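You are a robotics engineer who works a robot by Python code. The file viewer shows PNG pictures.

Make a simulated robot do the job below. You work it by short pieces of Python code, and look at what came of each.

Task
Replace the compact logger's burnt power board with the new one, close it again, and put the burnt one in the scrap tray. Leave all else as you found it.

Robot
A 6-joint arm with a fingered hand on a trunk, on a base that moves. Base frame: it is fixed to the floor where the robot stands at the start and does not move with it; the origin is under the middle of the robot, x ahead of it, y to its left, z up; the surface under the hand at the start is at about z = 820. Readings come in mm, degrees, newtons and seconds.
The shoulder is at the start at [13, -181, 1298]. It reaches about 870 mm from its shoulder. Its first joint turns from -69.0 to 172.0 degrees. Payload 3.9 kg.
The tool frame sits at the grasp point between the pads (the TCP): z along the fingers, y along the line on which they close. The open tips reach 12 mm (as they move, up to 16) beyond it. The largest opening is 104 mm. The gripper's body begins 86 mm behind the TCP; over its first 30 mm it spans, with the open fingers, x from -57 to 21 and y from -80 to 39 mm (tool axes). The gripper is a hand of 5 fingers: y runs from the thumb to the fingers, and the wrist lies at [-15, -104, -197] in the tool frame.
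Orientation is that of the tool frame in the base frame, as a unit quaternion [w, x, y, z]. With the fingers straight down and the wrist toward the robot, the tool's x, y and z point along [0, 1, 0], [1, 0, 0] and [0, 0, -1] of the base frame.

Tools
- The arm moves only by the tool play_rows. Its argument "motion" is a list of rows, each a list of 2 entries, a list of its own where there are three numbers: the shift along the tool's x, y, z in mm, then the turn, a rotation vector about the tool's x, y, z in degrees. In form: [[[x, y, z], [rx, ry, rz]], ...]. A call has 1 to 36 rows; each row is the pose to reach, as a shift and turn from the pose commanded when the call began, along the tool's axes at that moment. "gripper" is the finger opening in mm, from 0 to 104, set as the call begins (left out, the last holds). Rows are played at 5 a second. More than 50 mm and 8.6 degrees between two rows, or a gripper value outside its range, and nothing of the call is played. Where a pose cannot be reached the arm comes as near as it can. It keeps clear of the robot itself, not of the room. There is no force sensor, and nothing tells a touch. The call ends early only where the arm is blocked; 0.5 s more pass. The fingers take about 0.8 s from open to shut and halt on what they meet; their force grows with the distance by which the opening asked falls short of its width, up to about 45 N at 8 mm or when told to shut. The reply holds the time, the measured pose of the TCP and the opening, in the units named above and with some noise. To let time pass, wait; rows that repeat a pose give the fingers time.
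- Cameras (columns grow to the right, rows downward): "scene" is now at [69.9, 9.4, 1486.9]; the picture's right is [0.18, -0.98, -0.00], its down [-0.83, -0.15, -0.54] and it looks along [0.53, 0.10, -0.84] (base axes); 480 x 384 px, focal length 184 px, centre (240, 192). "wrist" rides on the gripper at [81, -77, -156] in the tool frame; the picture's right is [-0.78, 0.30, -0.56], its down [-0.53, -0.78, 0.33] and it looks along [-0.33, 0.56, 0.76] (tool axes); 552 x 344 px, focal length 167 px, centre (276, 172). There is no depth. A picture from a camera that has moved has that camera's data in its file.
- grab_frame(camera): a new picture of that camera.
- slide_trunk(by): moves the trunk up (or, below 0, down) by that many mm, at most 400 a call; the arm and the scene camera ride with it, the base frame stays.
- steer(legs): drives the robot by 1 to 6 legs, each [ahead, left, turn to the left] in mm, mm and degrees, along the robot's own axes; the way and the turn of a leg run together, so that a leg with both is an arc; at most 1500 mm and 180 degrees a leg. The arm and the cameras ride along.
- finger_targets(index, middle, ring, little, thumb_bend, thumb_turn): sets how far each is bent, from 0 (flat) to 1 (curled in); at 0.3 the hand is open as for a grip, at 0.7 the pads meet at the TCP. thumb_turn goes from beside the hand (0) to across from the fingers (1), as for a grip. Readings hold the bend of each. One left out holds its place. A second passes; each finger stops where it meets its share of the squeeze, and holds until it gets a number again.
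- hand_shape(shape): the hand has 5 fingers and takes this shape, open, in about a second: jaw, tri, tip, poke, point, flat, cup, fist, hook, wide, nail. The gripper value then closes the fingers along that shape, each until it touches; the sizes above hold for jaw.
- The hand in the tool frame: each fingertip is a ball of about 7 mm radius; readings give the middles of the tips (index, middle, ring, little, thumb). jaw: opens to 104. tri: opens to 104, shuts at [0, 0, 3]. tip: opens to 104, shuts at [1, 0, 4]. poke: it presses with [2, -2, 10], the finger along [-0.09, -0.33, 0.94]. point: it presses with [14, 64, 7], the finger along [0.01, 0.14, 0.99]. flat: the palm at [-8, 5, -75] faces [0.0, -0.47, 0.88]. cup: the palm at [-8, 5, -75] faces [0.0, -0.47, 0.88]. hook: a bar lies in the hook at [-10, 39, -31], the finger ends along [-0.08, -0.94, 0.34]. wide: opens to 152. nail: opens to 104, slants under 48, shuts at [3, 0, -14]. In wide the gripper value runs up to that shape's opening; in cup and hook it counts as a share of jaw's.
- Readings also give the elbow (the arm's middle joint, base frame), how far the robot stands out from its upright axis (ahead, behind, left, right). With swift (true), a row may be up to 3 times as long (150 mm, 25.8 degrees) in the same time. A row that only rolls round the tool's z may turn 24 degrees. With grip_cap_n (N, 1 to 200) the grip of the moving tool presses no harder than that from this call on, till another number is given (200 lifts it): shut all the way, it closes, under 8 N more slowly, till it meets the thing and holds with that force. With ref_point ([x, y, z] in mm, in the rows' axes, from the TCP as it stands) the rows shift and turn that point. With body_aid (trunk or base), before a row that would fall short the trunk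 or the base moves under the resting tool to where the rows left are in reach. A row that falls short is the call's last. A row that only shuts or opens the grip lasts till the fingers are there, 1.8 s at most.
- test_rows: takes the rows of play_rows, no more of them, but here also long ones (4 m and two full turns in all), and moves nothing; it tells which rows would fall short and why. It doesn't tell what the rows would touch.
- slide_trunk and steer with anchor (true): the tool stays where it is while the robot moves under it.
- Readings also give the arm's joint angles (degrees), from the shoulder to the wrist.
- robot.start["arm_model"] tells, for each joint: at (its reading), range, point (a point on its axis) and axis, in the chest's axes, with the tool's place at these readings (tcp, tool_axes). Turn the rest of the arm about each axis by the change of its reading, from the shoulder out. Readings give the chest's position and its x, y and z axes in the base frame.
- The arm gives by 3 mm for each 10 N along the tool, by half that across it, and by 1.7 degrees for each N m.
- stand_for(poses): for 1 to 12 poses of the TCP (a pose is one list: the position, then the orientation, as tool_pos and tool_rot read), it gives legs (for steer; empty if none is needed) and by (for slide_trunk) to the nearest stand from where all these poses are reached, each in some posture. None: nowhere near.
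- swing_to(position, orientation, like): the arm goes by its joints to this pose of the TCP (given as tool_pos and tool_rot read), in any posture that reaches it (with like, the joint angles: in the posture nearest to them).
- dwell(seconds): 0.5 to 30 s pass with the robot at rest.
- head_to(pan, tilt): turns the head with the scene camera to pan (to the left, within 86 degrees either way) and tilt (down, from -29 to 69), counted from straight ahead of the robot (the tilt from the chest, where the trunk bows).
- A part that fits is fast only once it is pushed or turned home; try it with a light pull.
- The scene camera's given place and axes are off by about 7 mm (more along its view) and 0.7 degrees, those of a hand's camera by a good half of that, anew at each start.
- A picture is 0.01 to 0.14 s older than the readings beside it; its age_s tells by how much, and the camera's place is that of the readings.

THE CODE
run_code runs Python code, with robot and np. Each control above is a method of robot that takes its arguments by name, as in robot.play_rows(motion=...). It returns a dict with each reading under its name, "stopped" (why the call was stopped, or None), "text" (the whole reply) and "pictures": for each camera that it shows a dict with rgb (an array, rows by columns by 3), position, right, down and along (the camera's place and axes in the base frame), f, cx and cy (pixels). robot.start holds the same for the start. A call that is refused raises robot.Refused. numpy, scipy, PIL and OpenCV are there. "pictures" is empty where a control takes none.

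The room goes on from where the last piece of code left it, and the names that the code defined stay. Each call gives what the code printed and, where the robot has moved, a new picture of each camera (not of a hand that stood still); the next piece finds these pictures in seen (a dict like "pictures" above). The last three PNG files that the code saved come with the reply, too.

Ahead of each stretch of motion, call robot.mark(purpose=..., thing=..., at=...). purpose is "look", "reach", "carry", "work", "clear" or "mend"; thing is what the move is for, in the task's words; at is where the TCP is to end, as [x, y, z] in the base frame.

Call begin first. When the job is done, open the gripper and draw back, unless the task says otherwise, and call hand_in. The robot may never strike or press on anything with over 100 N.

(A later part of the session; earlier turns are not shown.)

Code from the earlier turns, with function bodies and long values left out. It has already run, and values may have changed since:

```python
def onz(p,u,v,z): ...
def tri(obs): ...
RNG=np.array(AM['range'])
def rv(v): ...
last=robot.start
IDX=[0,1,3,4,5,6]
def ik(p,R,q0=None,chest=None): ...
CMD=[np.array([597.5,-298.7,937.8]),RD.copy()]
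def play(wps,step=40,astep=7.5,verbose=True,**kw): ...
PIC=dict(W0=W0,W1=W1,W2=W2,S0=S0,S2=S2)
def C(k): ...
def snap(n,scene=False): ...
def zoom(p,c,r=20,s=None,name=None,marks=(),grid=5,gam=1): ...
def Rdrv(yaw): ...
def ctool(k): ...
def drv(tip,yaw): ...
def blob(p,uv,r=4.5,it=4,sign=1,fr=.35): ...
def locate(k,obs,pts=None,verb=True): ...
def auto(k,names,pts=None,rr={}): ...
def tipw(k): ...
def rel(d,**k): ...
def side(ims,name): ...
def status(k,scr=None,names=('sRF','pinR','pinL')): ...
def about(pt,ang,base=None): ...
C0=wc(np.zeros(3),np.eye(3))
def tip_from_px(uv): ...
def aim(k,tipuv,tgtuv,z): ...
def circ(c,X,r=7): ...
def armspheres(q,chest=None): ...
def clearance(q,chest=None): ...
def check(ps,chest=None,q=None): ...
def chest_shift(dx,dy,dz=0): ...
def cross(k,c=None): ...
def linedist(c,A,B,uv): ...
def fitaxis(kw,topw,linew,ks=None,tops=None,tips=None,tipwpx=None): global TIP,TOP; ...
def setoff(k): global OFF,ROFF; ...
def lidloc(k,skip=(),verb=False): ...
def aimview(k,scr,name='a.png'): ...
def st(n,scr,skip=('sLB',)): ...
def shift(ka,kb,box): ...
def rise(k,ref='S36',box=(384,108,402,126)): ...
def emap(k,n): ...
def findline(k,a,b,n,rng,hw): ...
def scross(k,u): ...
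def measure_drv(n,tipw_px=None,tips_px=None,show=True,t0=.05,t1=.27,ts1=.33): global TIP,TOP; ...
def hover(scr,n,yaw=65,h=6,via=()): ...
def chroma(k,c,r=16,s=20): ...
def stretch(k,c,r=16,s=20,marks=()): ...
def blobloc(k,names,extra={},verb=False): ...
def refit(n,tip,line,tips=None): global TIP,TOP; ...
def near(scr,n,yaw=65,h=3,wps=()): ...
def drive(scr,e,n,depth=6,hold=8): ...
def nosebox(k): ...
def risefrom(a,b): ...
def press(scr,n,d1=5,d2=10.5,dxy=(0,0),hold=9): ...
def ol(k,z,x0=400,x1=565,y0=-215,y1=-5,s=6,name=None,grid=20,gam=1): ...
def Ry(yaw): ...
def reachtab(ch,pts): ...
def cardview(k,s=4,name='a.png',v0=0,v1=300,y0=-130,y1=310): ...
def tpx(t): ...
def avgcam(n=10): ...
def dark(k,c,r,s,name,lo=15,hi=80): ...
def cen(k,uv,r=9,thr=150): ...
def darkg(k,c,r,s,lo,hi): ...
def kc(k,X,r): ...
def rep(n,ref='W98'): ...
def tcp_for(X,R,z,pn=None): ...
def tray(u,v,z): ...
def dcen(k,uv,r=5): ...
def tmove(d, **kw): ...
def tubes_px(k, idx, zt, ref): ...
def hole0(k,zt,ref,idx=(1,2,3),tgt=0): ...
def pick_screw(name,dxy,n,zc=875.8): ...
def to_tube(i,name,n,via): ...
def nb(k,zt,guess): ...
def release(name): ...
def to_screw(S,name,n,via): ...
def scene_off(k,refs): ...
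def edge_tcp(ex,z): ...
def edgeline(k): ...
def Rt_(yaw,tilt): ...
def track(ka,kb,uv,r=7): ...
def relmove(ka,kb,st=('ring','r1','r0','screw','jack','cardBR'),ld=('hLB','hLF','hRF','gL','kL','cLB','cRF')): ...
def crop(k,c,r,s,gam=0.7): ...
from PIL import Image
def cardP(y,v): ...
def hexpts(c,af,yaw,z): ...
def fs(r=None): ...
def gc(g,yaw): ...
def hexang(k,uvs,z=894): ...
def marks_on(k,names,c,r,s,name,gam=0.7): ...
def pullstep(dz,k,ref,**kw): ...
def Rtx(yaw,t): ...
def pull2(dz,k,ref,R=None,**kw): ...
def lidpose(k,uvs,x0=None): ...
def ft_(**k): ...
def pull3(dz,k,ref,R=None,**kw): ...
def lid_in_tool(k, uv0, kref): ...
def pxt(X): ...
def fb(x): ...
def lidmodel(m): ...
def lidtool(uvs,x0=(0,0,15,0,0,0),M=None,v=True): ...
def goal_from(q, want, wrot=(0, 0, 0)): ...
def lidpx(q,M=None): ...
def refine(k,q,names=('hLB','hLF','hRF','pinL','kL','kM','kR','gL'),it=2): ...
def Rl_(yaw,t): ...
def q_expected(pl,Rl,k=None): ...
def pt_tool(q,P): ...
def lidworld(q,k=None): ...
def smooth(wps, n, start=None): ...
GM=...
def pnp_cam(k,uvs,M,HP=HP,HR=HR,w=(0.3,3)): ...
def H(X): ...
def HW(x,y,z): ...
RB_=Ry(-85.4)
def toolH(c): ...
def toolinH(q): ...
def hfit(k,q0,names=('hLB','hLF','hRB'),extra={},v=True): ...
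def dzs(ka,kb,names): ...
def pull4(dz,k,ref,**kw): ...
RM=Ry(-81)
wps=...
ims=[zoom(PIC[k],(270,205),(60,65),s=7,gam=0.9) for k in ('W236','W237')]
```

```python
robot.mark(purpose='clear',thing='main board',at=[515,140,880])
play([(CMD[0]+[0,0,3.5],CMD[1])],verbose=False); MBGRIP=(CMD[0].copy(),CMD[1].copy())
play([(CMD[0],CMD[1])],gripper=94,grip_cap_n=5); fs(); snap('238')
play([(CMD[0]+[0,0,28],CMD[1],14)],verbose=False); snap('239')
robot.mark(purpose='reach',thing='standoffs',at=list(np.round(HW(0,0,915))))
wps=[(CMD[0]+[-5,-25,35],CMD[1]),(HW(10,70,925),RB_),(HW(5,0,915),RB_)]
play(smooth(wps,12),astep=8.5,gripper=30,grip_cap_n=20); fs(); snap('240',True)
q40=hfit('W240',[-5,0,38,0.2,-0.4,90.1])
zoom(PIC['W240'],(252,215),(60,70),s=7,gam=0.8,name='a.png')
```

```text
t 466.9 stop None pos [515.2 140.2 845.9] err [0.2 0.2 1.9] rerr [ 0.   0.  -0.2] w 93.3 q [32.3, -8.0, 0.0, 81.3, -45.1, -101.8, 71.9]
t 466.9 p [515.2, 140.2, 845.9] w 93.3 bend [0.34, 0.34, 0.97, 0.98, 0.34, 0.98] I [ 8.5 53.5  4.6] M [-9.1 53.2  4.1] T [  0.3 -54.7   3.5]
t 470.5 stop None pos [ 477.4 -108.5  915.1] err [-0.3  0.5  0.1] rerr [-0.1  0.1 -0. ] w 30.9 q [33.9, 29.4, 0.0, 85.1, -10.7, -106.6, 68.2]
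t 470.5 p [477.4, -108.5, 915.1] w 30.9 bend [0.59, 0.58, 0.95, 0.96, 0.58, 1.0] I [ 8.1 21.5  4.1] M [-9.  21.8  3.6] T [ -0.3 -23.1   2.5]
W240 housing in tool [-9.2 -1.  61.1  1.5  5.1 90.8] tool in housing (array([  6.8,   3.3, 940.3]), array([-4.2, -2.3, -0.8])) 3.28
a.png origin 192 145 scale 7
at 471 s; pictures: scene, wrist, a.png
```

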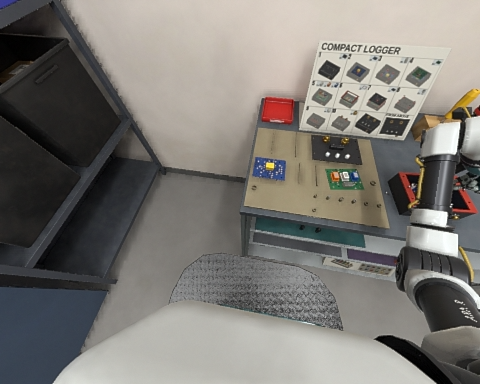

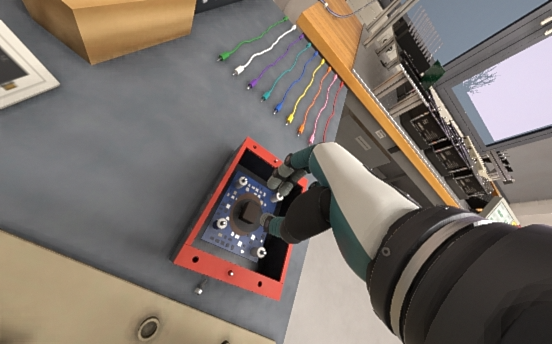

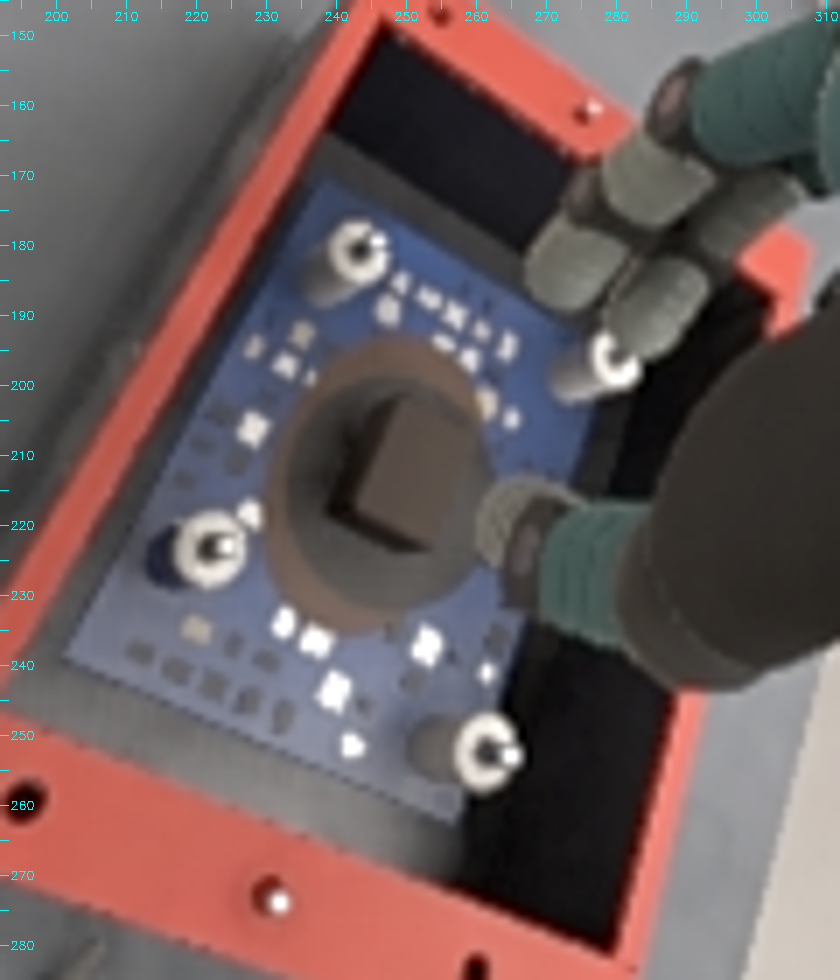

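```python
U40={'hLB':(195.3,259.3),'hLF':(260,283.8),'hRB':(255,147),'inRB':(246.7,148),'inLF':(279.6,281.3),'inRF':(302.6,188),'cRF':(307.5,179.5)}
q40=lidtool(U40,[-5,0,38,0.2,-0.4,90.1],M=GM); print(toolinH(q40))
cW3=pnp_cam('W240',U40,GM)
cS2=pnp_cam('S236',{'cLB':(398.7,172.2),'cRB':(457.7,176),'cRF':(478.7,213.3),'cLF':(413,209),'hLB':(403.8,176.8),'hLF':(412.8,198.5),'hRB':(457,180.3),'hRF':(469.4,202.4),'pinR':(464.5,190.3)},GM)
for n,(a,b) in {'topLB':((222,223.3),(414.3,185.6)),'topRB':((243.2,181),(436,186.6)),'topRF':((280,196.5),(449.6,205.5)),'pinLB':((224.3,223),(416.8,184.7)),'pinRB':((246,179.5),(438.6,185.4)),'pinLF':((265,252.8),(420.8,202.4)),'baseRB':((238.5,185.5),(431,190)),'trBL':((242.6,217.5),(422.3,192.7)),'trFL':((253.6,223.3),(425.2,198.7)),'bRB':((238.3,170),(438,187.5))}.items():
    X,e=tri([(cW3,*a),(cS2,*b)]); print(n,H(X),np.round(e,1).tolist())
for z in (853,855,857): print(z,[H(onz(cW3,*u,z))[:2] for u in ((222,223.3),(243.2,181),(261.5,252.4),(280,196.5))],np.linalg.norm(onz(cW3,222,217.8,z)-onz(cW3,222,228.9,z)).round(1))
for z in (829,832,835,838): print(z,[H(onz(cW3,*u,z))[:2] for u in ((201,239),(238.3,170),(257.5,263),(216.5,224.5),(238.5,185.5),(255,252),(273.5,199.5))])
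zoom(PIC['W240'],(240,215),(45,50),s=10,gam=0.6,name='a.png')
```

```text
in tool [-4.7 -0.4 38.8] rot [ 0.7 -0.  89.8] res 1.1
(array([  5. ,  -0.1, 917.7]), array([-0.4,  0.4,  0.2]))
W240 [ 0.1  -1.68 -2.46  0.05  0.13 -0.07] 0.92
S236 [ 2.4  -2.75  0.81 -0.14  0.04  0.05] 0.9
topLB [ 33.9  33.9 853.9] [[0.2, -0.1], [-0.1, -0.0]]
topRB [ 34.6 -33.1 855.5] [[-0.1, 0.0], [0.0, 0.0]]
topRF [-33.6 -44.3 856.5] [[0.1, -0.1], [-0.1, -0.0]]
pinLB [ 32.9  33.4 861.9] [[0.8, -0.4], [-0.4, -0.1]]
pinRB [ 33.9 -33.2 864.2] [[-0.0, 0.0], [0.0, 0.0]]
pinLF [-34.5  45.9 864. ] [[-0.0, 0.0], [0.0, 0.0]]
baseRB [ 33.1 -32.5 836. ] [[0.3, -0.1], [-0.2, -0.0]]
trBL [ 10.3  14.2 850.3] [[-0.1, 0.0], [0.0, 0.0]]
trFL [-10.3  12.8 848.5] [[0.5, -0.3], [-0.4, -0.1]]
bRB [ 44.7 -56.9 837. ] [[0.9, -0.5], [-0.7, -0.1]]
853 [array([33.9, 33.9]), array([ 33.9, -34.5]), array([-35.2,  45.5]), array([-35.4, -46.1])] 13.9
855 [array([34.4, 34.3]), array([ 34.4, -33.5]), array([-34.1,  45.8]), array([-34.3, -44.9])] 13.8
857 [array([34.9, 34.7]), array([ 34.9, -32.4]), array([-33. ,  46.2]), array([-33.2, -43.8])] 13.7
829 [array([43.8, 57.7]), array([ 44.3, -59.7]), array([-47.5,  57.2]), array([34.4, 33.4]), array([ 31.8, -35.3]), array([-37.4,  45. ]), array([-37.6, -47. ])]
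832 [array([44.3, 58. ]), array([ 44.8, -58. ]), array([-45.8,  57.5]), array([35.1, 34. ]), array([ 32.5, -33.9]), array([-35.9,  45.4]), array([-36.1, -45.5])]
835 [array([44.9, 58.3]), array([ 45.3, -56.3]), array([-44.2,  57.8]), array([35.7, 34.6]), array([ 33.2, -32.5]), array([-34.4,  45.8]), array([-34.6, -44. ])]
838 [array([45.4, 58.6]), array([ 45.9, -54.6]), array([-42.6,  58.1]), array([36.4, 35.2]), array([ 33.8, -31.1]), array([-32.9,  46.3]), array([-33.1, -42.4])]
a.png origin 195 165 scale 10
at 471 s; pictures: a.png
```

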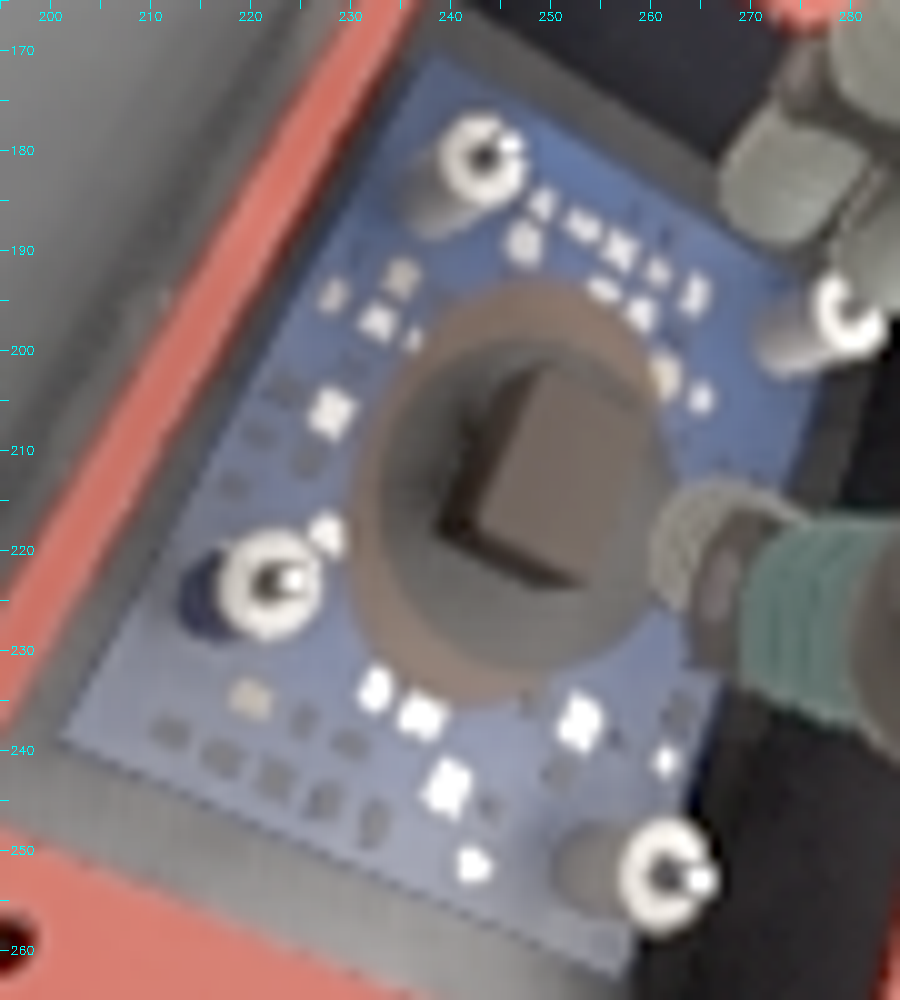

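```python
zoom(PIC['W240'],(300,195),(50,60),s=9,gam=0.7,name='a.png')
ims=[zoom(PIC[k],(455,170),(25,30),s=14,gam=0.7) for k in ('S208','S214','S196')]
Image.fromarray(np.hstack(ims)).save('b.png')
```

```text
a.png origin 250 135 scale 9
at 471 s; pictures: a.png
```

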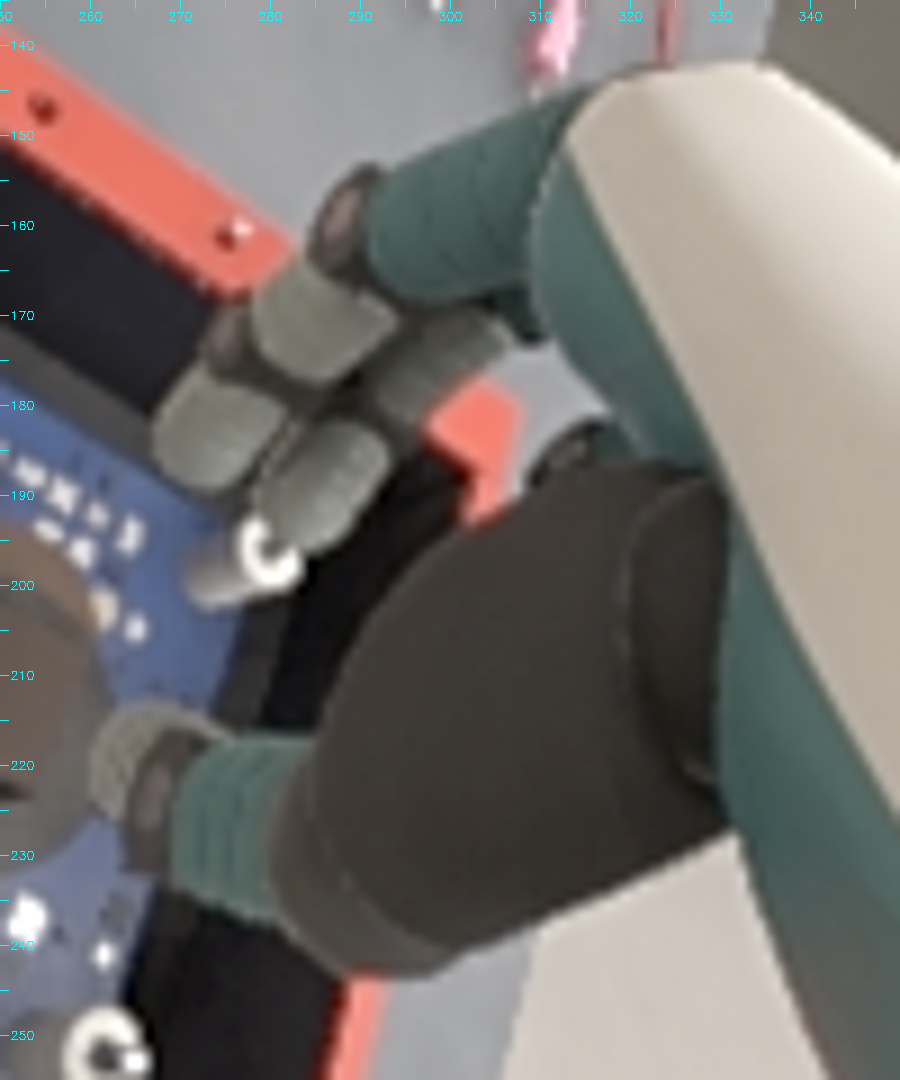

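```python
import inspect
snap('241',True)
Image.fromarray(PIC['W241']['rgb']).resize((1656,1032),Image.BICUBIC).save('a.png')
Image.fromarray(PIC['S241']['rgb']).resize((1440,1152),Image.BICUBIC).save('b.png')
zoom('W241',(275,205),(70,55),name='c.png')
print(GM); print(C0)
```

```text
c.png origin 205 150 scale 9
{'hLB': (48, 81, 0), 'hLF': (-32.3, 81, 0), 'hRB': (48, -81, 0), 'hRF': (-32.3, -81, 0), 'pinL': (7.85, 81, 5), 'pinR': (7.85, -81, 5), 'cRB': (64.6, -89.6, 0), 'cLB': (64.6, 89.6, 0), 'cLF': (-64.6, 89.6, 0), 'cRF': (-64.6, -89.6, 0), 'inLB': (58, 70.6, 0), 'inRB': (58, -70.6, 0), 'inLF': (-58, 70.6, 0), 'inRF': (-58, -70.6, 0)}
{'position': array([  83.63,  -81.82, -163.1 ]), 'right': array([-0.78,  0.3 , -0.56]), 'down': array([-0.53, -0.78,  0.33]), 'along': array([-0.34,  0.55,  0.76]), 'f': 167.3, 'cx': 276.0, 'cy': 172.0}
at 471 s; pictures: a.png, b.png, c.png
```

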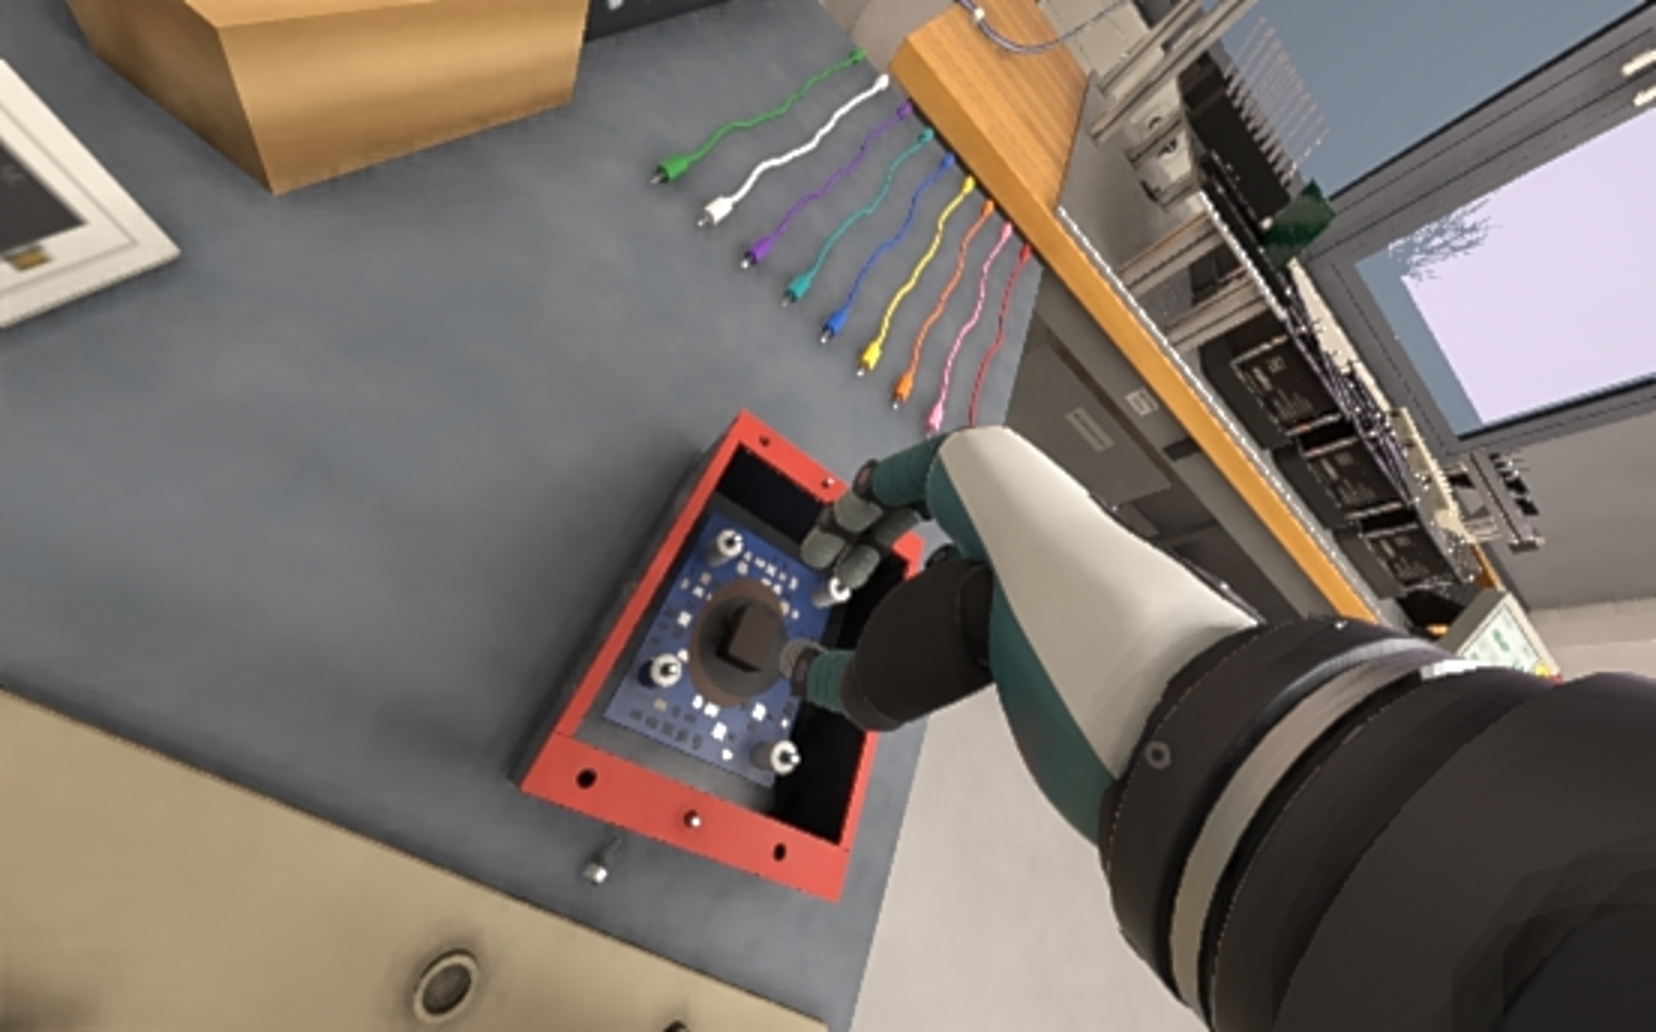

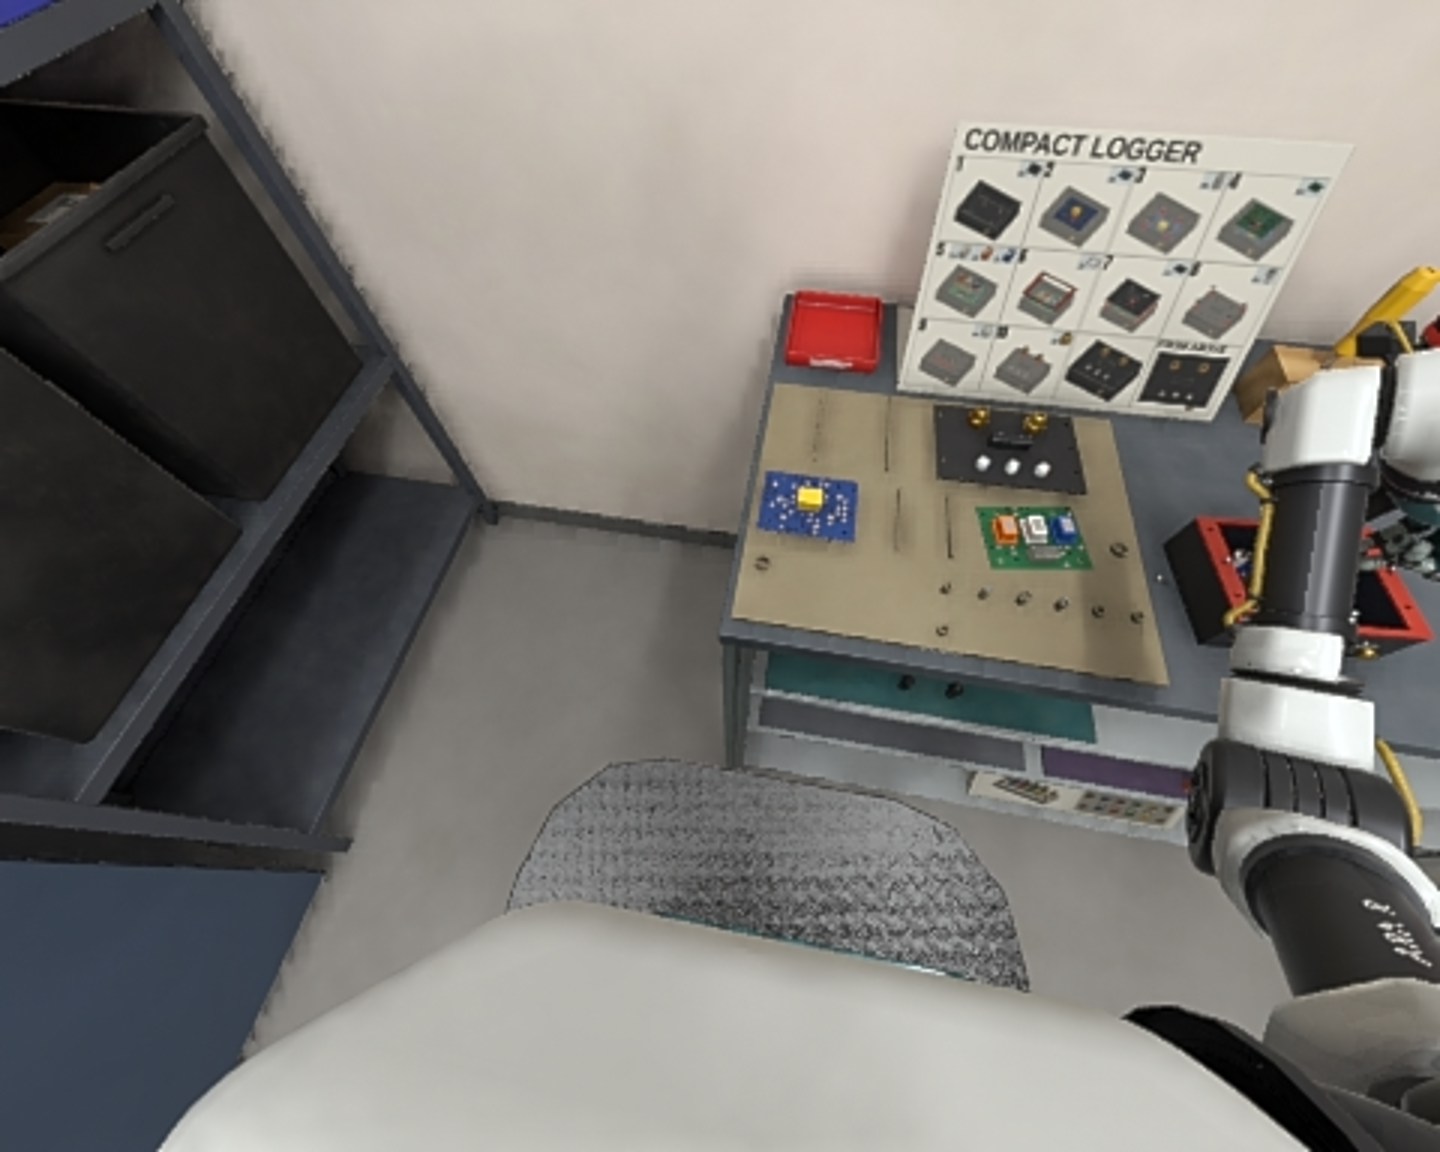

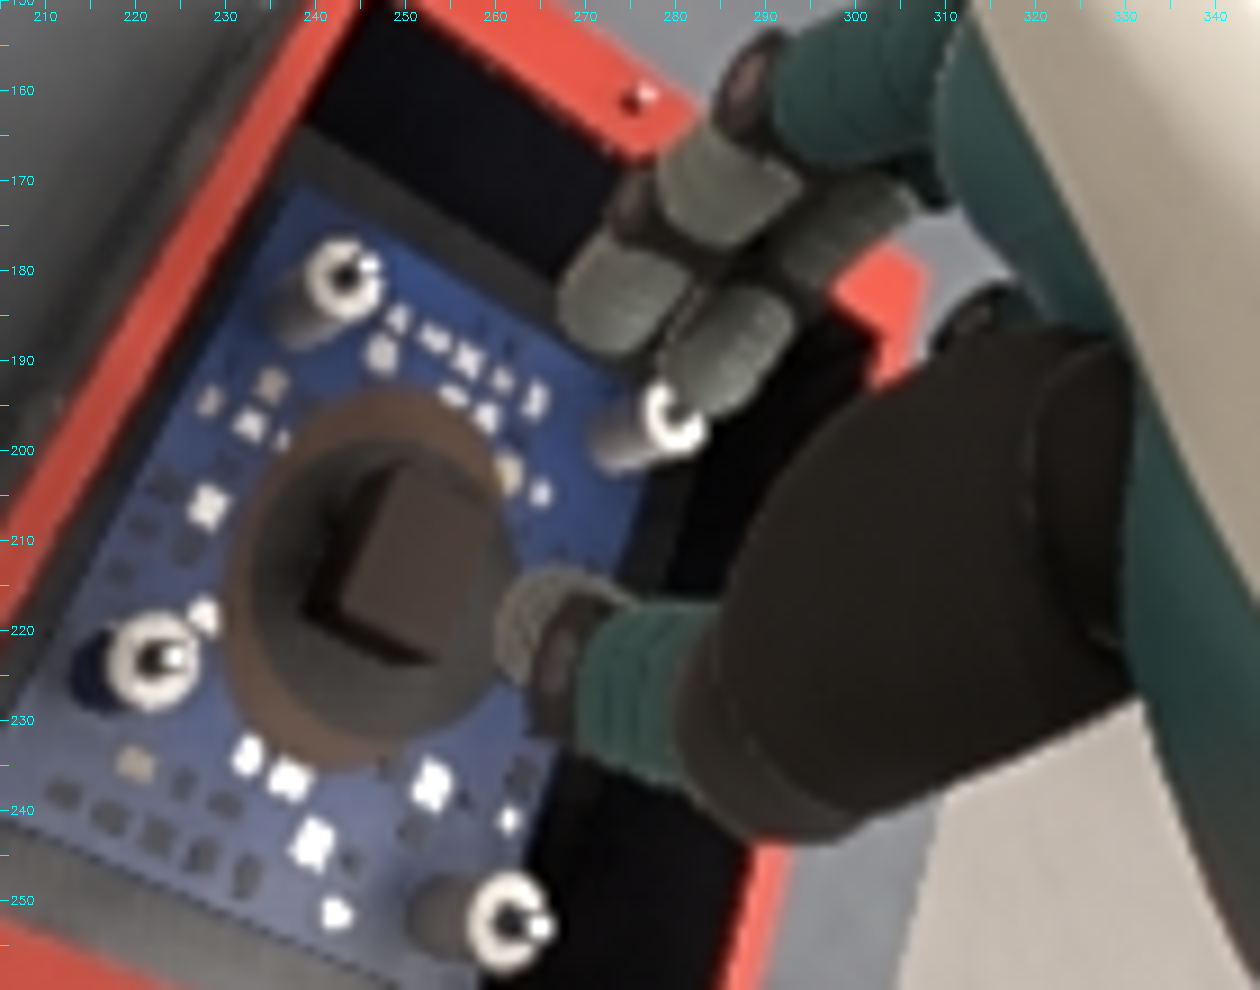

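```python
def onx(uv,x):
    d=C0['along']+(uv[0]-276)/C0['f']*C0['right']+(uv[1]-172)/C0['f']*C0['down']
    return C0['position']+d*(x-C0['position'][0])/d[0]
print(tpx([8.1,21.5,4.1]),tpx([-9,21.8,3.6]),tpx([-.3,-23.1,2.5]))
for n,uv in dict(tip=(273,183),DIP=(275.5,172),PIP=(287.5,159)).items():
    print(n,[np.round(onx(uv,x),1) for x in (8,12,16,20)])
for n,uv in dict(ttip=(266,220),IP=(267,224),MCP=(289,230)).items():
    print(n,[np.round(onx(uv,x),1) for x in (0,4,8,12)])
print(sorted(k for k in PIC if k[0]=='S'))
```

```text
[273.  183.9] [283.7 190.3] [267.5 219.9]
tip [array([ 8. , 23.3,  5.3]), array([12. , 17.7, -3.6]), array([ 16. ,  12.2, -12.5]), array([ 20. ,   6.6, -21.4])]
DIP [array([ 8. , 43.3, 10.4]), array([12. , 36.7,  1.2]), array([16. , 30.1, -8. ]), array([ 20. ,  23.5, -17.1])]
PIP [array([  8.,  56., -11.]), array([ 12. ,  48.7, -19. ]), array([ 16. ,  41.4, -27.1]), array([ 20. ,  34.1, -35.1])]
ttip [array([  0. , -23. ,   5.3]), array([  4. , -25.8,  -2.7]), array([  8. , -28.6, -10.8]), array([ 12. , -31.4, -18.8])]
IP [array([  0. , -28.3,  -0.2]), array([  4. , -30.8,  -8. ]), array([  8. , -33.4, -15.8]), array([ 12. , -35.9, -23.6])]
MCP [array([  0. , -37.9, -43. ]), array([  4. , -40. , -48.8]), array([  8. , -42.1, -54.5]), array([ 12. , -44.2, -60.3])]
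['S0', 'S106', 'S11', 'S12', 'S124', 'S125', 'S126', 'S129', 'S13', 'S130', 'S136', 'S139', 'S14', 'S143', 'S144', 'S15', 'S16', 'S161', 'S17', 'S18', 'S196', 'S2', 'S202', 'S208', 'S214', 'S218', 'S219', 'S22', 'S220', 'S224', 'S236', 'S240', 'S241', 'S29', 'S3', 'S30', 'S31', 'S33', 'S34', 'S35', 'S36', 'S37', 'S38', 'S39', 'S4', 'S40', 'S41', 'S42', 'S43', 'S44', 'S45', 'S46', 'S47', 'S48', 'S49', 'S5', 'S50', 'S51', 'S52', 'S53', 'S54', 'S55', 'S55a', 'S56', 'S57', 'S58', 'S59', 'S60', 'S60a', 'S61', 'S62', 'S63', 'S64', 'S66', 'S67', 'S68', 'S74', 'S75', 'S760', 'S761', 'S79', 'S8', 'S80', 'S81', 'S82', 'S83', 'S84', 'S85', 'S9', 'S95', 'Savg']
at 471 s; pictures: none, as the robot has not moved
```

```python
def chain(pts,n=6):
    out=[]
    for a,b in zip(pts[:-1],pts[1:]):
        for s in np.linspace(0,1,n): out.append((1-s)*np.array(a,float)+s*np.array(b,float))
    return out
def handmodel(op=20,shape='tip'):
    d=(op-30)/2
    ix=(3,6,8,12) if shape=='tip' else (8,9,10,12)
    I=chain([(ix[0],21.5+d,4,7),(ix[1],31+.8*d,-7,7.5),(ix[2],43+.5*d,-26,8.5),(ix[3],31,-62,10)])
    T=chain([(0,-23+d*-1,2.7,7),(0,-33.4-.8*d,-15.8,8.5),(0,-42-.4*d,-54,13),(0,-35,-90,15)])
    if shape=='tip': M=chain([(-9,33,-62,10),(-9,16,-25,8.5),(-9,-5,-34,7.5),(-9,-7,-53,7)])
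    else: M=chain([(-9,21.5+d,4,7),(-9,31+.8*d,-7,7.5),(-9,43+.5*d,-26,8.5),(-9,33,-62,10)])
    Rg=chain([(-28,31,-64,10),(-27,15,-30,8.5),(-26,-5,-39,7.5),(-25.5,-7,-55,7)])
    L=chain([(-47,27,-72,10),(-43,13,-44,8),(-39,-4,-48,7),(-36,-8,-61,7)])
    return np.array(I+T+M+Rg+L)
def wallclr(P,r):
    # P in housing frame (z absolute); distance to the housing walls (outside of the opening, below 879)
    dx=58-np.abs(P[:,0]); dy=70.6-np.abs(P[:,1]); dh=np.minimum(dx,dy); dz=P[:,2]-879
    d=np.where(dz<=0,dh,np.where(dh>0,np.hypot(dh,dz),dz))
    return d-r
SO={'BL':(34.3,33.9),'BR':(34.3,-33.9),'FL':(-34.2,45.4),'FR':(-34.2,-45.4)}
def Rh(yaw,phi,psi): return Ry(yaw)@rv([psi,0,0])@rv([0,phi,0])
def so_clr(n,yaw,phi,psi,op=20,shape='tip',ztop=852.5):
    R=Rh(yaw,phi,psi); Mh=handmodel(op,shape)
    zc=ztop-6.75*abs(np.tan(np.radians(psi)))
    c=np.array([*SO[n],zc]); p=c-R@np.array([1.5 if shape=='tip' else 0,0,3.5])
    P=Mh[:,:3]@R.T+p
    w=wallclr(P,Mh[:,3]).min()
    q=np.abs(P-[0,0,841])-[10.5,14,8.5]; t=(np.linalg.norm(np.maximum(q,0),axis=1)-Mh[:,3]).min()
    return min(w,t)
print(np.round(Rh(0,20,0),2),np.round(Rh(0,0,20),2))
for n in SO:
    for psimax in (0,10,20):
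        print(n,psimax,end=': ')
        for yaw in range(-180,180,20):
            b=max((so_clr(n,yaw,ph,ps),ph,ps) for ph in range(-45,46,15) for ps in {-psimax,0,psimax})
            if b[0]>-3: print(f'{yaw}:{b[0]:.0f}({b[1]},{b[2]})',end=' ')
        print()
```

```text
[[ 0.    1.    0.  ]
 [ 0.94  0.    0.34]
 [ 0.34  0.   -0.94]] [[ 0.    0.94 -0.34]
 [ 1.    0.    0.  ]
 [ 0.   -0.34 -0.94]]
BL 0: -120:-1(0,0) -100:-3(-15,0) -80:-2(15,0) -60:3(30,0) 120:6(-45,0) 140:1(-45,0) 
BL 10: -140:-1(15,10) -120:3(0,10) -100:3(-15,10) -80:3(30,10) -60:3(30,0) -40:-1(45,-10) 40:-2(-15,-10) 60:-2(0,-10) 80:-3(0,-10) 100:-1(0,-10) 120:7(-45,-10) 140:3(-45,10) 
BL 20: -120:4(0,20) -100:7(0,20) -80:8(15,20) -60:3(30,0) -40:0(30,-20) 40:-3(-15,-20) 60:0(-15,-20) 80:1(-15,-20) 100:5(-15,-20) 120:8(-45,-20) 140:4(-45,20) 160:-2(-45,20) 
BR 0: -140:-0(30,0) -120:-2(30,0) 40:1(-45,0) 60:9(-45,0) 80:-3(-30,0) 120:-3(0,0) 
BR 10: -140:2(30,10) -120:4(30,-10) -100:-1(30,-10) -80:-1(0,-10) -60:0(15,-10) 40:3(-45,-10) 60:9(-45,10) 80:3(-30,10) 100:1(-15,10) 120:1(0,10) 140:0(-30,10) 
BR 20: -160:-2(30,20) -140:1(30,20) -120:8(30,-20) -100:5(30,-20) -80:5(0,-20) -60:-1(0,-20) 40:5(-45,-20) 60:9(-45,0) 80:4(-30,20) 100:1(-15,20) 120:-3(0,20) 140:0(-30,20) 160:-2(-30,20) 
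FL 0: -140:1(-45,0) -120:-3(-45,0) 40:-0(45,0) 
FL 10: -140:3(-45,-10) -120:0(-45,10) 40:-0(45,0) 
FL 20: -140:5(-45,-20) -120:3(-45,20) -60:-1(0,20) -40:0(-15,20) 20:-2(30,20) 40:-0(45,0) 60:-1(30,-20) 120:-1(0,-20) 
FR 0: -40:1(-45,0) 120:-2(45,0) 
FR 10: -60:-3(-45,-10) -40:3(-45,10) 120:-0(30,10) 140:-2(45,-10) 
FR 20: -140:-2(0,-20) -60:1(-45,-20) -40:3(-45,20) -20:-2(-45,20) 40:-0(0,20) 60:0(-15,20) 120:-1(30,20) 140:0(30,-20)
at 471 s; pictures: none, as the robot has not moved
```

```python
import time
CH0=(np.array(last['chest position']),np.array(last['chest axes']).T)
def so_pose(n,yaw,phi,psi,ztop=852.5):
    R=rv([0,0,4.6])@Rh(yaw,phi,psi); zc=ztop-6.75*abs(np.tan(np.radians(psi)))
    return HW(*SO[n],zc)-R@np.array([1.5,0,3.5]),R
def reach(p,R,dx=0,dy=0,dz=0,seeds=None):
    ch=(CH0[0]+[dx,dy,dz],CH0[1]); best=None
    for s in seeds or ([34,29,0,85,-10,-100,68],[34,29,0,85,40,-80,-30],[34,29,0,85,-50,-80,120]):
        q,e=ik(p,R,np.array(s,float),ch); m=np.min(np.minimum(q-RNG[:,0],RNG[:,1]-q)[IDX])
        if best is None or (e<0.5 and (best[0]>0.5 or m>best[1])) or e<best[0]-0.5: best=(e,m,q)
        if e<0.5 and m>5: break
    return best
t0=time.time()
CAND={}
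for n in SO:
    c=[]
    for yaw in range(-180,180,10):
        for ps in (-10,0,10):
            b=max((so_clr(n,yaw,ph,ps,op=18,ztop=857)-abs(ph)*0.02,ph) for ph in range(-50,51,5))
            if b[0]>-0.5: c.append((yaw,b[1],ps,round(b[0]+abs(b[1])*.02,1)))
    CAND[n]=c; print(n,c)
print(time.time()-t0)
```

```text
BL [(-140, 15, 10, np.float64(0.2)), (-130, 10, 0, np.float64(0.2)), (-130, 15, 10, np.float64(4.1)), (-120, 0, 0, np.float64(1.1)), (-120, 5, 10, np.float64(5.1)), (-110, -10, 0, np.float64(0.7)), (-110, -5, 10, np.float64(5.0)), (-100, -15, 10, np.float64(4.3)), (-90, 0, 10, np.float64(3.4)), (-80, 20, 10, np.float64(4.9)), (-70, 40, 0, np.float64(3.8)), (-70, 30, 10, np.float64(8.0)), (-60, 40, -10, np.float64(5.0)), (-60, 40, 0, np.float64(6.0)), (-60, 35, 10, np.float64(3.1)), (-50, 40, -10, np.float64(3.4)), (-50, 45, 0, np.float64(2.1)), (50, 0, -10, np.float64(1.6)), (60, 5, -10, np.float64(1.2)), (70, 5, -10, np.float64(0.5)), (80, 5, -10, np.float64(-0.1)), (90, 5, -10, np.float64(0.1)), (100, 0, -10, np.float64(1.0)), (110, -10, -10, np.float64(3.7)), (120, -50, -10, np.float64(7.9)), (120, -50, 0, np.float64(6.9)), (120, -50, 10, np.float64(5.4)), (130, -50, -10, np.float64(5.5)), (130, -50, 0, np.float64(5.5)), (130, -50, 10, np.float64(5.9)), (140, -50, -10, np.float64(0.7)), (140, -50, 0, np.float64(2.2)), (140, -50, 10, np.float64(3.9))]
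BR [(-140, 45, -10, np.float64(1.4)), (-140, 45, 0, np.float64(2.5)), (-140, 35, 10, np.float64(3.5)), (-130, 35, -10, np.float64(4.8)), (-130, 35, 0, np.float64(6.2)), (-120, 35, -10, np.float64(6.8)), (-120, 35, 0, np.float64(1.3)), (-110, 35, -10, np.float64(3.5)), (-100, 25, -10, np.float64(1.0)), (-90, 10, -10, np.float64(0.2)), (-80, 0, -10, np.float64(1.0)), (-70, 5, -10, np.float64(2.7)), (-60, 15, -10, np.float64(1.5)), (40, -50, -10, np.float64(3.9)), (40, -50, 0, np.float64(1.8)), (50, -30, -10, np.float64(7.4)), (50, -45, 0, np.float64(7.3)), (50, -50, 10, np.float64(7.5)), (60, -50, -10, np.float64(6.6)), (60, -45, 0, np.float64(9.6)), (60, -35, 10, np.float64(10.0)), (70, -50, 0, np.float64(4.2)), (70, -50, 10, np.float64(8.5)), (80, -30, 10, np.float64(4.9)), (90, -15, 10, np.float64(3.4)), (100, -10, 10, np.float64(3.5)), (110, 5, 0, np.float64(0.4)), (110, -10, 10, np.float64(4.3)), (120, -5, 0, np.float64(0.9)), (120, -10, 10, np.float64(4.3)), (130, -20, 10, np.float64(2.9)), (140, -30, 10, np.float64(1.3))]
FL [(-140, -50, -10, np.float64(4.0)), (-140, -50, 0, np.float64(1.9)), (-130, -50, -10, np.float64(2.2)), (-130, -50, 0, np.float64(3.7)), (-130, -50, 10, np.float64(5.4)), (-120, -50, 10, np.float64(1.3)), (40, 45, -10, np.float64(1.5)), (40, 45, 0, np.float64(2.8)), (40, 45, 10, np.float64(1.0)), (50, 40, -10, np.float64(0.5))]
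FR [(-50, -50, -10, np.float64(5.4)), (-50, -50, 0, np.float64(3.3)), (-50, -50, 10, np.float64(1.9)), (-40, -50, -10, np.float64(0.8)), (-40, -50, 0, np.float64(2.3)), (-40, -50, 10, np.float64(4.0)), (120, 40, 10, np.float64(1.2)), (130, 45, -10, np.float64(2.7)), (130, 45, 0, np.float64(1.6))]
18.02044415473938
at 471 s; pictures: none, as the robot has not moved
```

```python
def handmodel(op=20,shape='tip',opf=None):
    d=(op-30)/2; e=d if opf is None else (opf-30)/2
    ix=(3,6,8,12) if shape=='tip' else (8,9,10,12)
    I=chain([(ix[0],21.5+e,4,7),(ix[1],31+.8*e,-7,7.5),(ix[2],43+.5*e,-26,8.5),(ix[3],31,-62,10)])
    T=chain([(0,-23-d,2.7,7),(0,-33.4-.8*d,-15.8,8.5),(0,-42-.4*d,-54,13),(0,-35,-90,15)])
    if shape=='tip': M=chain([(-9,33,-62,10),(-9,16,-25,8.5),(-9,-5,-34,7.5),(-9,-7,-53,7)])
    else: M=chain([(-9,21.5+e,4,7),(-9,33+.8*e,-6,7.5),(-9,50+.5*e,-23,8.5),(-9,33,-62,10)])
    Rg=chain([(-28,31,-64,10),(-27,15,-30,8.5),(-26,-5,-39,7.5),(-25.5,-7,-55,7)])
    L=chain([(-47,27,-72,10),(-43,13,-44,8),(-39,-4,-48,7),(-36,-8,-61,7)])
    return np.array(I+T+M+Rg+L)
def so_T(n,yaw,phi,psi,ztop=852.5,gap=1):
    # housing-frame TCP such that the thumb ball (opening 18) is 'gap' from the standoff and the higher ball is at ztop
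    R=Rh(yaw,phi,psi); u=Ry(yaw)[:,1]
    zt=ztop if psi>=0 else ztop-26*np.tan(np.radians(-psi))
    tb=np.array([*SO[n],zt])-u*(13.75+gap)
    return tb-R@np.array([0,-17,2.7]),R
def so_clr(n,yaw,phi,psi,shape='tri',ztop=852.5,gap=1):
    p,R=so_T(n,yaw,phi,psi,ztop,gap); Mh=handmodel(18,shape); P=Mh[:,:3]@R.T+p
    w=wallclr(P,Mh[:,3]).min()
    q=np.abs(P-[0,0,841])-[10.5,14,8.5]; t=(np.linalg.norm(np.maximum(q,0),axis=1)-Mh[:,3]).min()
    return round(float(min(w,t)),1)
for n,ys in dict(FL=(-55,-47,-40),FR=(40,47,55),BL=(-130,-120,-110,-100,-90),BR=(90,100,110,120,-70,-80,-90)).items():
    for yaw in ys:
        sg=-1 if (n=='BR' and yaw<0) else 1
        print(n,yaw,[[so_clr(n,yaw,0,sg*ps,ztop=zt) for ps in (0,5,10,15,20)] for zt in (852.5,857.5)])
for n,yaw,ps in [('FL',-47,17),('FR',47,17),('BL',-115,8),('BR',110,10)]:
    p,R=so_T(n,yaw,0,ps); p=HW(*p); R=rv([0,0,4.6])@R
    for dy,dz in [(0,0),(0,60),(0,120),(-150,0),(-150,90),(-300,0),(-300,90)]:
        e,m,q=reach(p,R,0,dy,dz); print(n,dy,dz,round(e,1),round(m),np.round(q).astype(int)[IDX])
```

```text
FL -55 [[-7.6, -5.6, -3.5, -1.3, -4.0], [-4.9, -3.5, -2.1, -0.6, 0.3]]
FL -47 [[-5.1, -3.4, -1.7, -2.7, -6.7], [-3.1, -1.5, -0.4, 0.9, -2.5]]
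FL -40 [[-7.5, -5.6, -3.6, -4.4, -7.9], [-4.9, -3.6, -2.3, -0.9, -3.8]]
FR 40 [[-7.5, -5.6, -3.6, -1.6, -4.9], [-4.9, -3.6, -2.3, -0.9, -0.4]]
FR 47 [[-5.1, -3.4, -1.7, 0.1, -4.7], [-3.1, -1.5, -0.4, 0.9, -0.1]]
FR 55 [[-7.6, -5.6, -3.5, -2.2, -6.7], [-4.9, -3.5, -2.1, -0.6, -2.0]]
BL -130 [[-4.1, -2.5, -3.4, -5.7, -7.9], [-2.3, -0.7, 0.4, -2.5, -5.2]]
BL -120 [[0.0, -1.6, -4.6, -7.1, -7.9], [1.1, 2.6, -0.4, -3.5, -6.5]]
BL -110 [[0.4, 0.5, -1.5, -4.0, -6.7], [1.5, 3.4, 1.4, -0.9, -3.5]]
BL -100 [[-0.8, 1.5, 2.7, 1.2, -1.1], [0.4, 2.9, 4.5, 3.1, 1.3]]
BL -90 [[-1.3, 1.1, 3.6, 3.9, 3.5], [-0.0, 2.6, 5.1, 4.5, 3.8]]
BR 90 [[-2.3, -5.2, -8.4, -11.8, -12.3], [-0.0, -0.2, -3.4, -6.7, -11.8]]
BR 100 [[-2.3, -5.2, -7.5, -7.3, -7.1], [0.4, -0.2, -3.3, -6.2, -6.8]]
BR 110 [[-1.0, -2.4, -2.7, -2.8, -4.4], [1.5, 1.3, -0.6, -1.5, -1.7]]
BR 120 [[0.0, -0.2, -3.1, -5.8, -7.7], [1.1, 2.6, 0.9, -1.9, -4.8]]
BR -70 [[-21.2, -15.4, -9.8, -7.3, -4.3], [-13.7, -11.9, -6.7, -4.5, -1.8]]
BR -80 [[-21.9, -15.8, -10.0, -7.3, -4.2], [-14.1, -12.2, -6.7, -4.4, -1.6]]
BR -90 [[-21.1, -14.9, -9.0, -6.3, -3.1], [-13.1, -11.3, -5.8, -3.4, -0.5]]
FL 0 0 0.0 21 [ 16  44  97  31 -94  45]
FL 0 60 0.0 28 [ 15  39  90  25 -87  42]
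FL 0 120 0.0 37 [ 15  34  81  21 -78  39]
FL -150 0 0.0 5 [  19   17  109    4 -110   42]
FL -150 90 0.0 20 [ 13  14  99   0 -95  42]
FL -300 0 0.0 7 [  21  -16  107  -31 -108   32]
FL -300 90 0.0 9 [ 14 -14  98 -27 -94  38]
FR 0 0 0.0 18 [ 41  47  58  56 -97 -71]
FR 0 60 0.0 25 [ 42  43  48  52 -90 -78]
FR 0 120 2.3 17 [ 54  38  19  44 -77 -92]
FR -150 0 0.0 15 [  24   41   94   57 -100  -44]
FR -150 90 0.0 24 [ 21  34  84  50 -91 -53]
FR -300 0 0.0 2 [  24   16  108   34 -113  -37]
FR -300 90 0.0 16 [ 19  13  98  29 -99 -45]
BL 0 0 0.0 8 [  43   21   63  -13 -107   92]
BL 0 60 0.0 16 [ 41  20  55 -13 -99  96]
BL 0 120 0.0 28 [ 42  18  43 -15 -87 100]
BL -150 0 9.8 0 [  39    4   74  -29 -115   97]
BL -150 90 0.0 10 [  35    3   64  -25 -105  104]
BL -300 0 14.8 0 [  38  -16   73  -45 -115  103]
BL -300 90 0.0 8 [  35  -14   62  -39 -107  112]
BR 0 0 39.4 11 [  72   33   17   26 -104 -144]
BR 0 60 49.5 15 [  66   32   17   29  -97 -145]
BR 0 120 63.4 16 [  60   31   18   31  -90 -146]
BR -150 0 14.4 0 [  64   23   33   33 -115 -127]
BR -150 90 0.7 15 [  64   21   17   29  -99 -135]
BR -300 0 48.5 0 [  47   10   67   37 -115 -104]
BR -300 90 0.0 2 [  43    8   62   32 -113 -111]
at 471 s; pictures: none, as the robot has not moved
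```

```python
def so_T(n,yaw,phi,psi,ztop=852.5,gap=1):
    R=Rh(yaw,phi,psi); u=Ry(yaw)[:,1]
    if psi>=0: tb=np.array([*SO[n],ztop])-u*(13.75+gap); return tb-R@np.array([0,-17,2.7]),R
    tb=np.array([*SO[n],ztop])+u*(13.75+gap); return tb-R@np.array([2,15.5,4]),R
def so_clr(n,yaw,phi,psi,shape='tip',ztop=852.5,gap=1):
    p,R=so_T(n,yaw,phi,psi,ztop,gap); Mh=handmodel(18,shape); P=Mh[:,:3]@R.T+p
    w=wallclr(P,Mh[:,3]).min()
    q=np.abs(P-[0,0,841])-[10.5,14,8.5]; t=(np.linalg.norm(np.maximum(q,0),axis=1)-Mh[:,3]).min()
    return round(float(min(w,t)),1)
for yaw in (-135,-130,-125,-120,-115,-110,-90,-80,-70,-60):
    print('BR',yaw,[[so_clr('BR',yaw,ph,ps) for ph in (0,10,20,30,40)] for ps in (-3,-8,-13)])
for n,yaw,ph,ps in [('FL',-47,0,12),('FR',47,0,12),('BL',-105,0,8),('BR',-125,30,-5),('BR',-70,5,-13),('BR',55,-35,0)]:
    p,R=so_T(n,yaw,ph,ps); p=HW(*p); R=rv([0,0,4.6])@R
    for dy,dz in [(0,0),(0,50)]:
        e,m,q=reach(p,R,0,dy,dz); print(n,so_clr(n,yaw,ph,ps),dy,dz,round(e,1),round(m),np.round(q).astype(int)[IDX],clearance(q,(CH0[0]+[0,dy,dz],CH0[1])))
for P,(yaw,ph,ps) in [((375,70,848),(-47,0,12)),((375,140,848),(0,0,12)),((375,70,848),(40,0,12)),((620,-30,840),(-100,0,8)),((640,-110,840),(-120,30,-5)),((620,-30,840),(-47,0,12)),((375,200,848),(-100,0,8))]:
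    for dz in (0,50):
        e,m,q=reach(np.array(P,float),Rh(yaw,ph,ps),0,0,dz); print(P,yaw,dz,round(e,1),round(m),np.round(q).astype(int)[IDX],clearance(q,(CH0[0]+[0,0,dz],CH0[1])))
```

```text
BR -135 [[-7.6, -4.2, -1.2, 2.1, 1.9], [-9.0, -7.7, -3.5, 0.4, 1.8], [-13.8, -9.3, -6.6, -1.7, 1.6]]
BR -130 [[-5.3, -1.7, 1.7, 4.7, 0.2], [-8.7, -4.8, -0.2, 4.1, 1.8], [-11.0, -7.4, -2.8, 2.7, 1.7]]
BR -125 [[-3.5, -0.9, 1.4, 3.5, -2.7], [-6.5, -1.8, 3.1, 6.3, -1.2], [-8.1, -4.5, 1.1, 6.5, 0.3]]
BR -120 [[-4.7, -2.3, -0.4, 1.2, -4.9], [-3.8, 0.3, 2.4, 4.1, -3.5], [-6.2, -1.0, 5.0, 6.7, -2.2]]
BR -115 [[-5.6, -3.6, -1.8, -0.9, -6.4], [-2.9, -0.9, 0.9, 2.2, -5.2], [-3.4, 1.9, 3.6, 4.9, -4.0]]
BR -110 [[-6.3, -4.6, -3.2, -2.6, -7.3], [-3.5, -1.8, -0.4, 0.6, -6.2], [-0.7, 1.1, 2.4, 3.3, -5.2]]
BR -90 [[-6.5, -6.2, -6.3, -6.7, -6.9], [-3.5, -3.2, -3.3, -4.0, -4.7], [-0.6, -0.2, -0.3, -1.0, -3.7]]
BR -80 [[-5.1, -5.6, -6.4, -7.6, -9.2], [-2.2, -2.6, -3.4, -4.8, -8.4], [0.7, 0.4, -0.5, -1.9, -7.0]]
BR -70 [[-2.7, -4.0, -5.6, -7.4, -21.9], [-0.6, -1.2, -2.7, -7.2, -20.0], [0.8, 1.7, 0.1, -6.3, -18.0]]
BR -60 [[-6.8, -2.8, -5.9, -16.9, -33.2], [-4.8, -1.0, -5.4, -15.1, -31.5], [-3.0, 0.5, -4.9, -13.4, -29.6]]
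FL -0.9 0 0 0.0 25 [ 12  45 101  28 -90  48] (19, 'logger', 13)
FL -0.9 0 50 0.0 31 [ 11  40  96  23 -84  45] (19, 'logger', 13)
FR -0.9 0 0 0.0 19 [ 40  49  57  63 -96 -72] (19, 'logger', 13)
FR -0.9 0 50 0.0 25 [ 41  46  49  59 -90 -78] (19, 'logger', 13)
BL 3.4 0 0 0.0 10 [  40   22   67  -12 -105   84] (21, 'logger', 13)
BL 3.4 0 50 0.0 18 [ 38  21  62 -12 -97  87] (21, 'logger', 13)
BR 4.6 0 0 0.0 26 [ 30  22  70 -30 -89 119] (-4, 'logger', 13)
BR 4.6 0 50 0.0 33 [ 29  21  62 -32 -82 124] (-4, 'logger', 13)
BR 2.3 0 0 0.0 42 [ 20  32  83 -11 -73  65] (12, 'logger', 13)
BR 2.3 0 50 0.0 49 [ 19  29  76 -15 -66  68] (12, 'logger', 13)
BR 7.9 0 0 0.0 61 [ 15  59  79  86 -54 -89] (10, 'logger', 13)
BR 7.9 0 50 0.0 61 [ 16  53  72  84 -54 -96] (10, 'logger', 13)
(375, 70, 848) -47 0 0.0 6 [   6   22  124    3 -109   51] (54, 'logger', 13)
(375, 70, 848) -47 50 0.0 15 [   2   19  118    0 -100   51] (54, 'logger', 13)
(375, 140, 848) 0 0 0.0 11 [   5   17  129   16 -104   11] (96, 'bench', 13)
(375, 140, 848) 0 50 0.0 20 [  1  15 124  13 -95   8] (96, 'bench', 13)
(375, 70, 848) 40 0 0.0 22 [ -1  55 122  63 -79 -13] (56, 'logger', 13)
(375, 70, 848) 40 50 0.0 27 [ -2  45 117  55 -80 -20] (56, 'logger', 13)
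(620, -30, 840) -100 0 8.3 4 [ 73  12   6 -26 -76  95] (29, 'logger', 13)
(620, -30, 840) -100 50 18.7 4 [ 69  12   6 -26 -70  98] (24, 'logger', 13)
(640, -110, 840) -120 0 10.2 0 [ 68  13   2 -50 -63 140] (0, 'logger', 13)
(640, -110, 840) -120 50 24.7 0 [ 63  13   2 -51 -58 144] (-6, 'logger', 13)
(620, -30, 840) -47 0 0.0 40 [ 56  17  42  -4 -75  35] (42, 'logger', 13)
(620, -30, 840) -47 50 0.0 28 [ 58  16  30  -5 -65  37] (42, 'logger', 13)
(375, 200, 848) -100 0 4.2 0 [  16  -21  107  -56 -115   79] (93, 'bench', 3)
(375, 200, 848) -100 50 0.0 4 [  12  -19  102  -51 -111   85] (96, 'bench', 13)
at 471 s; pictures: none, as the robot has not moved
```

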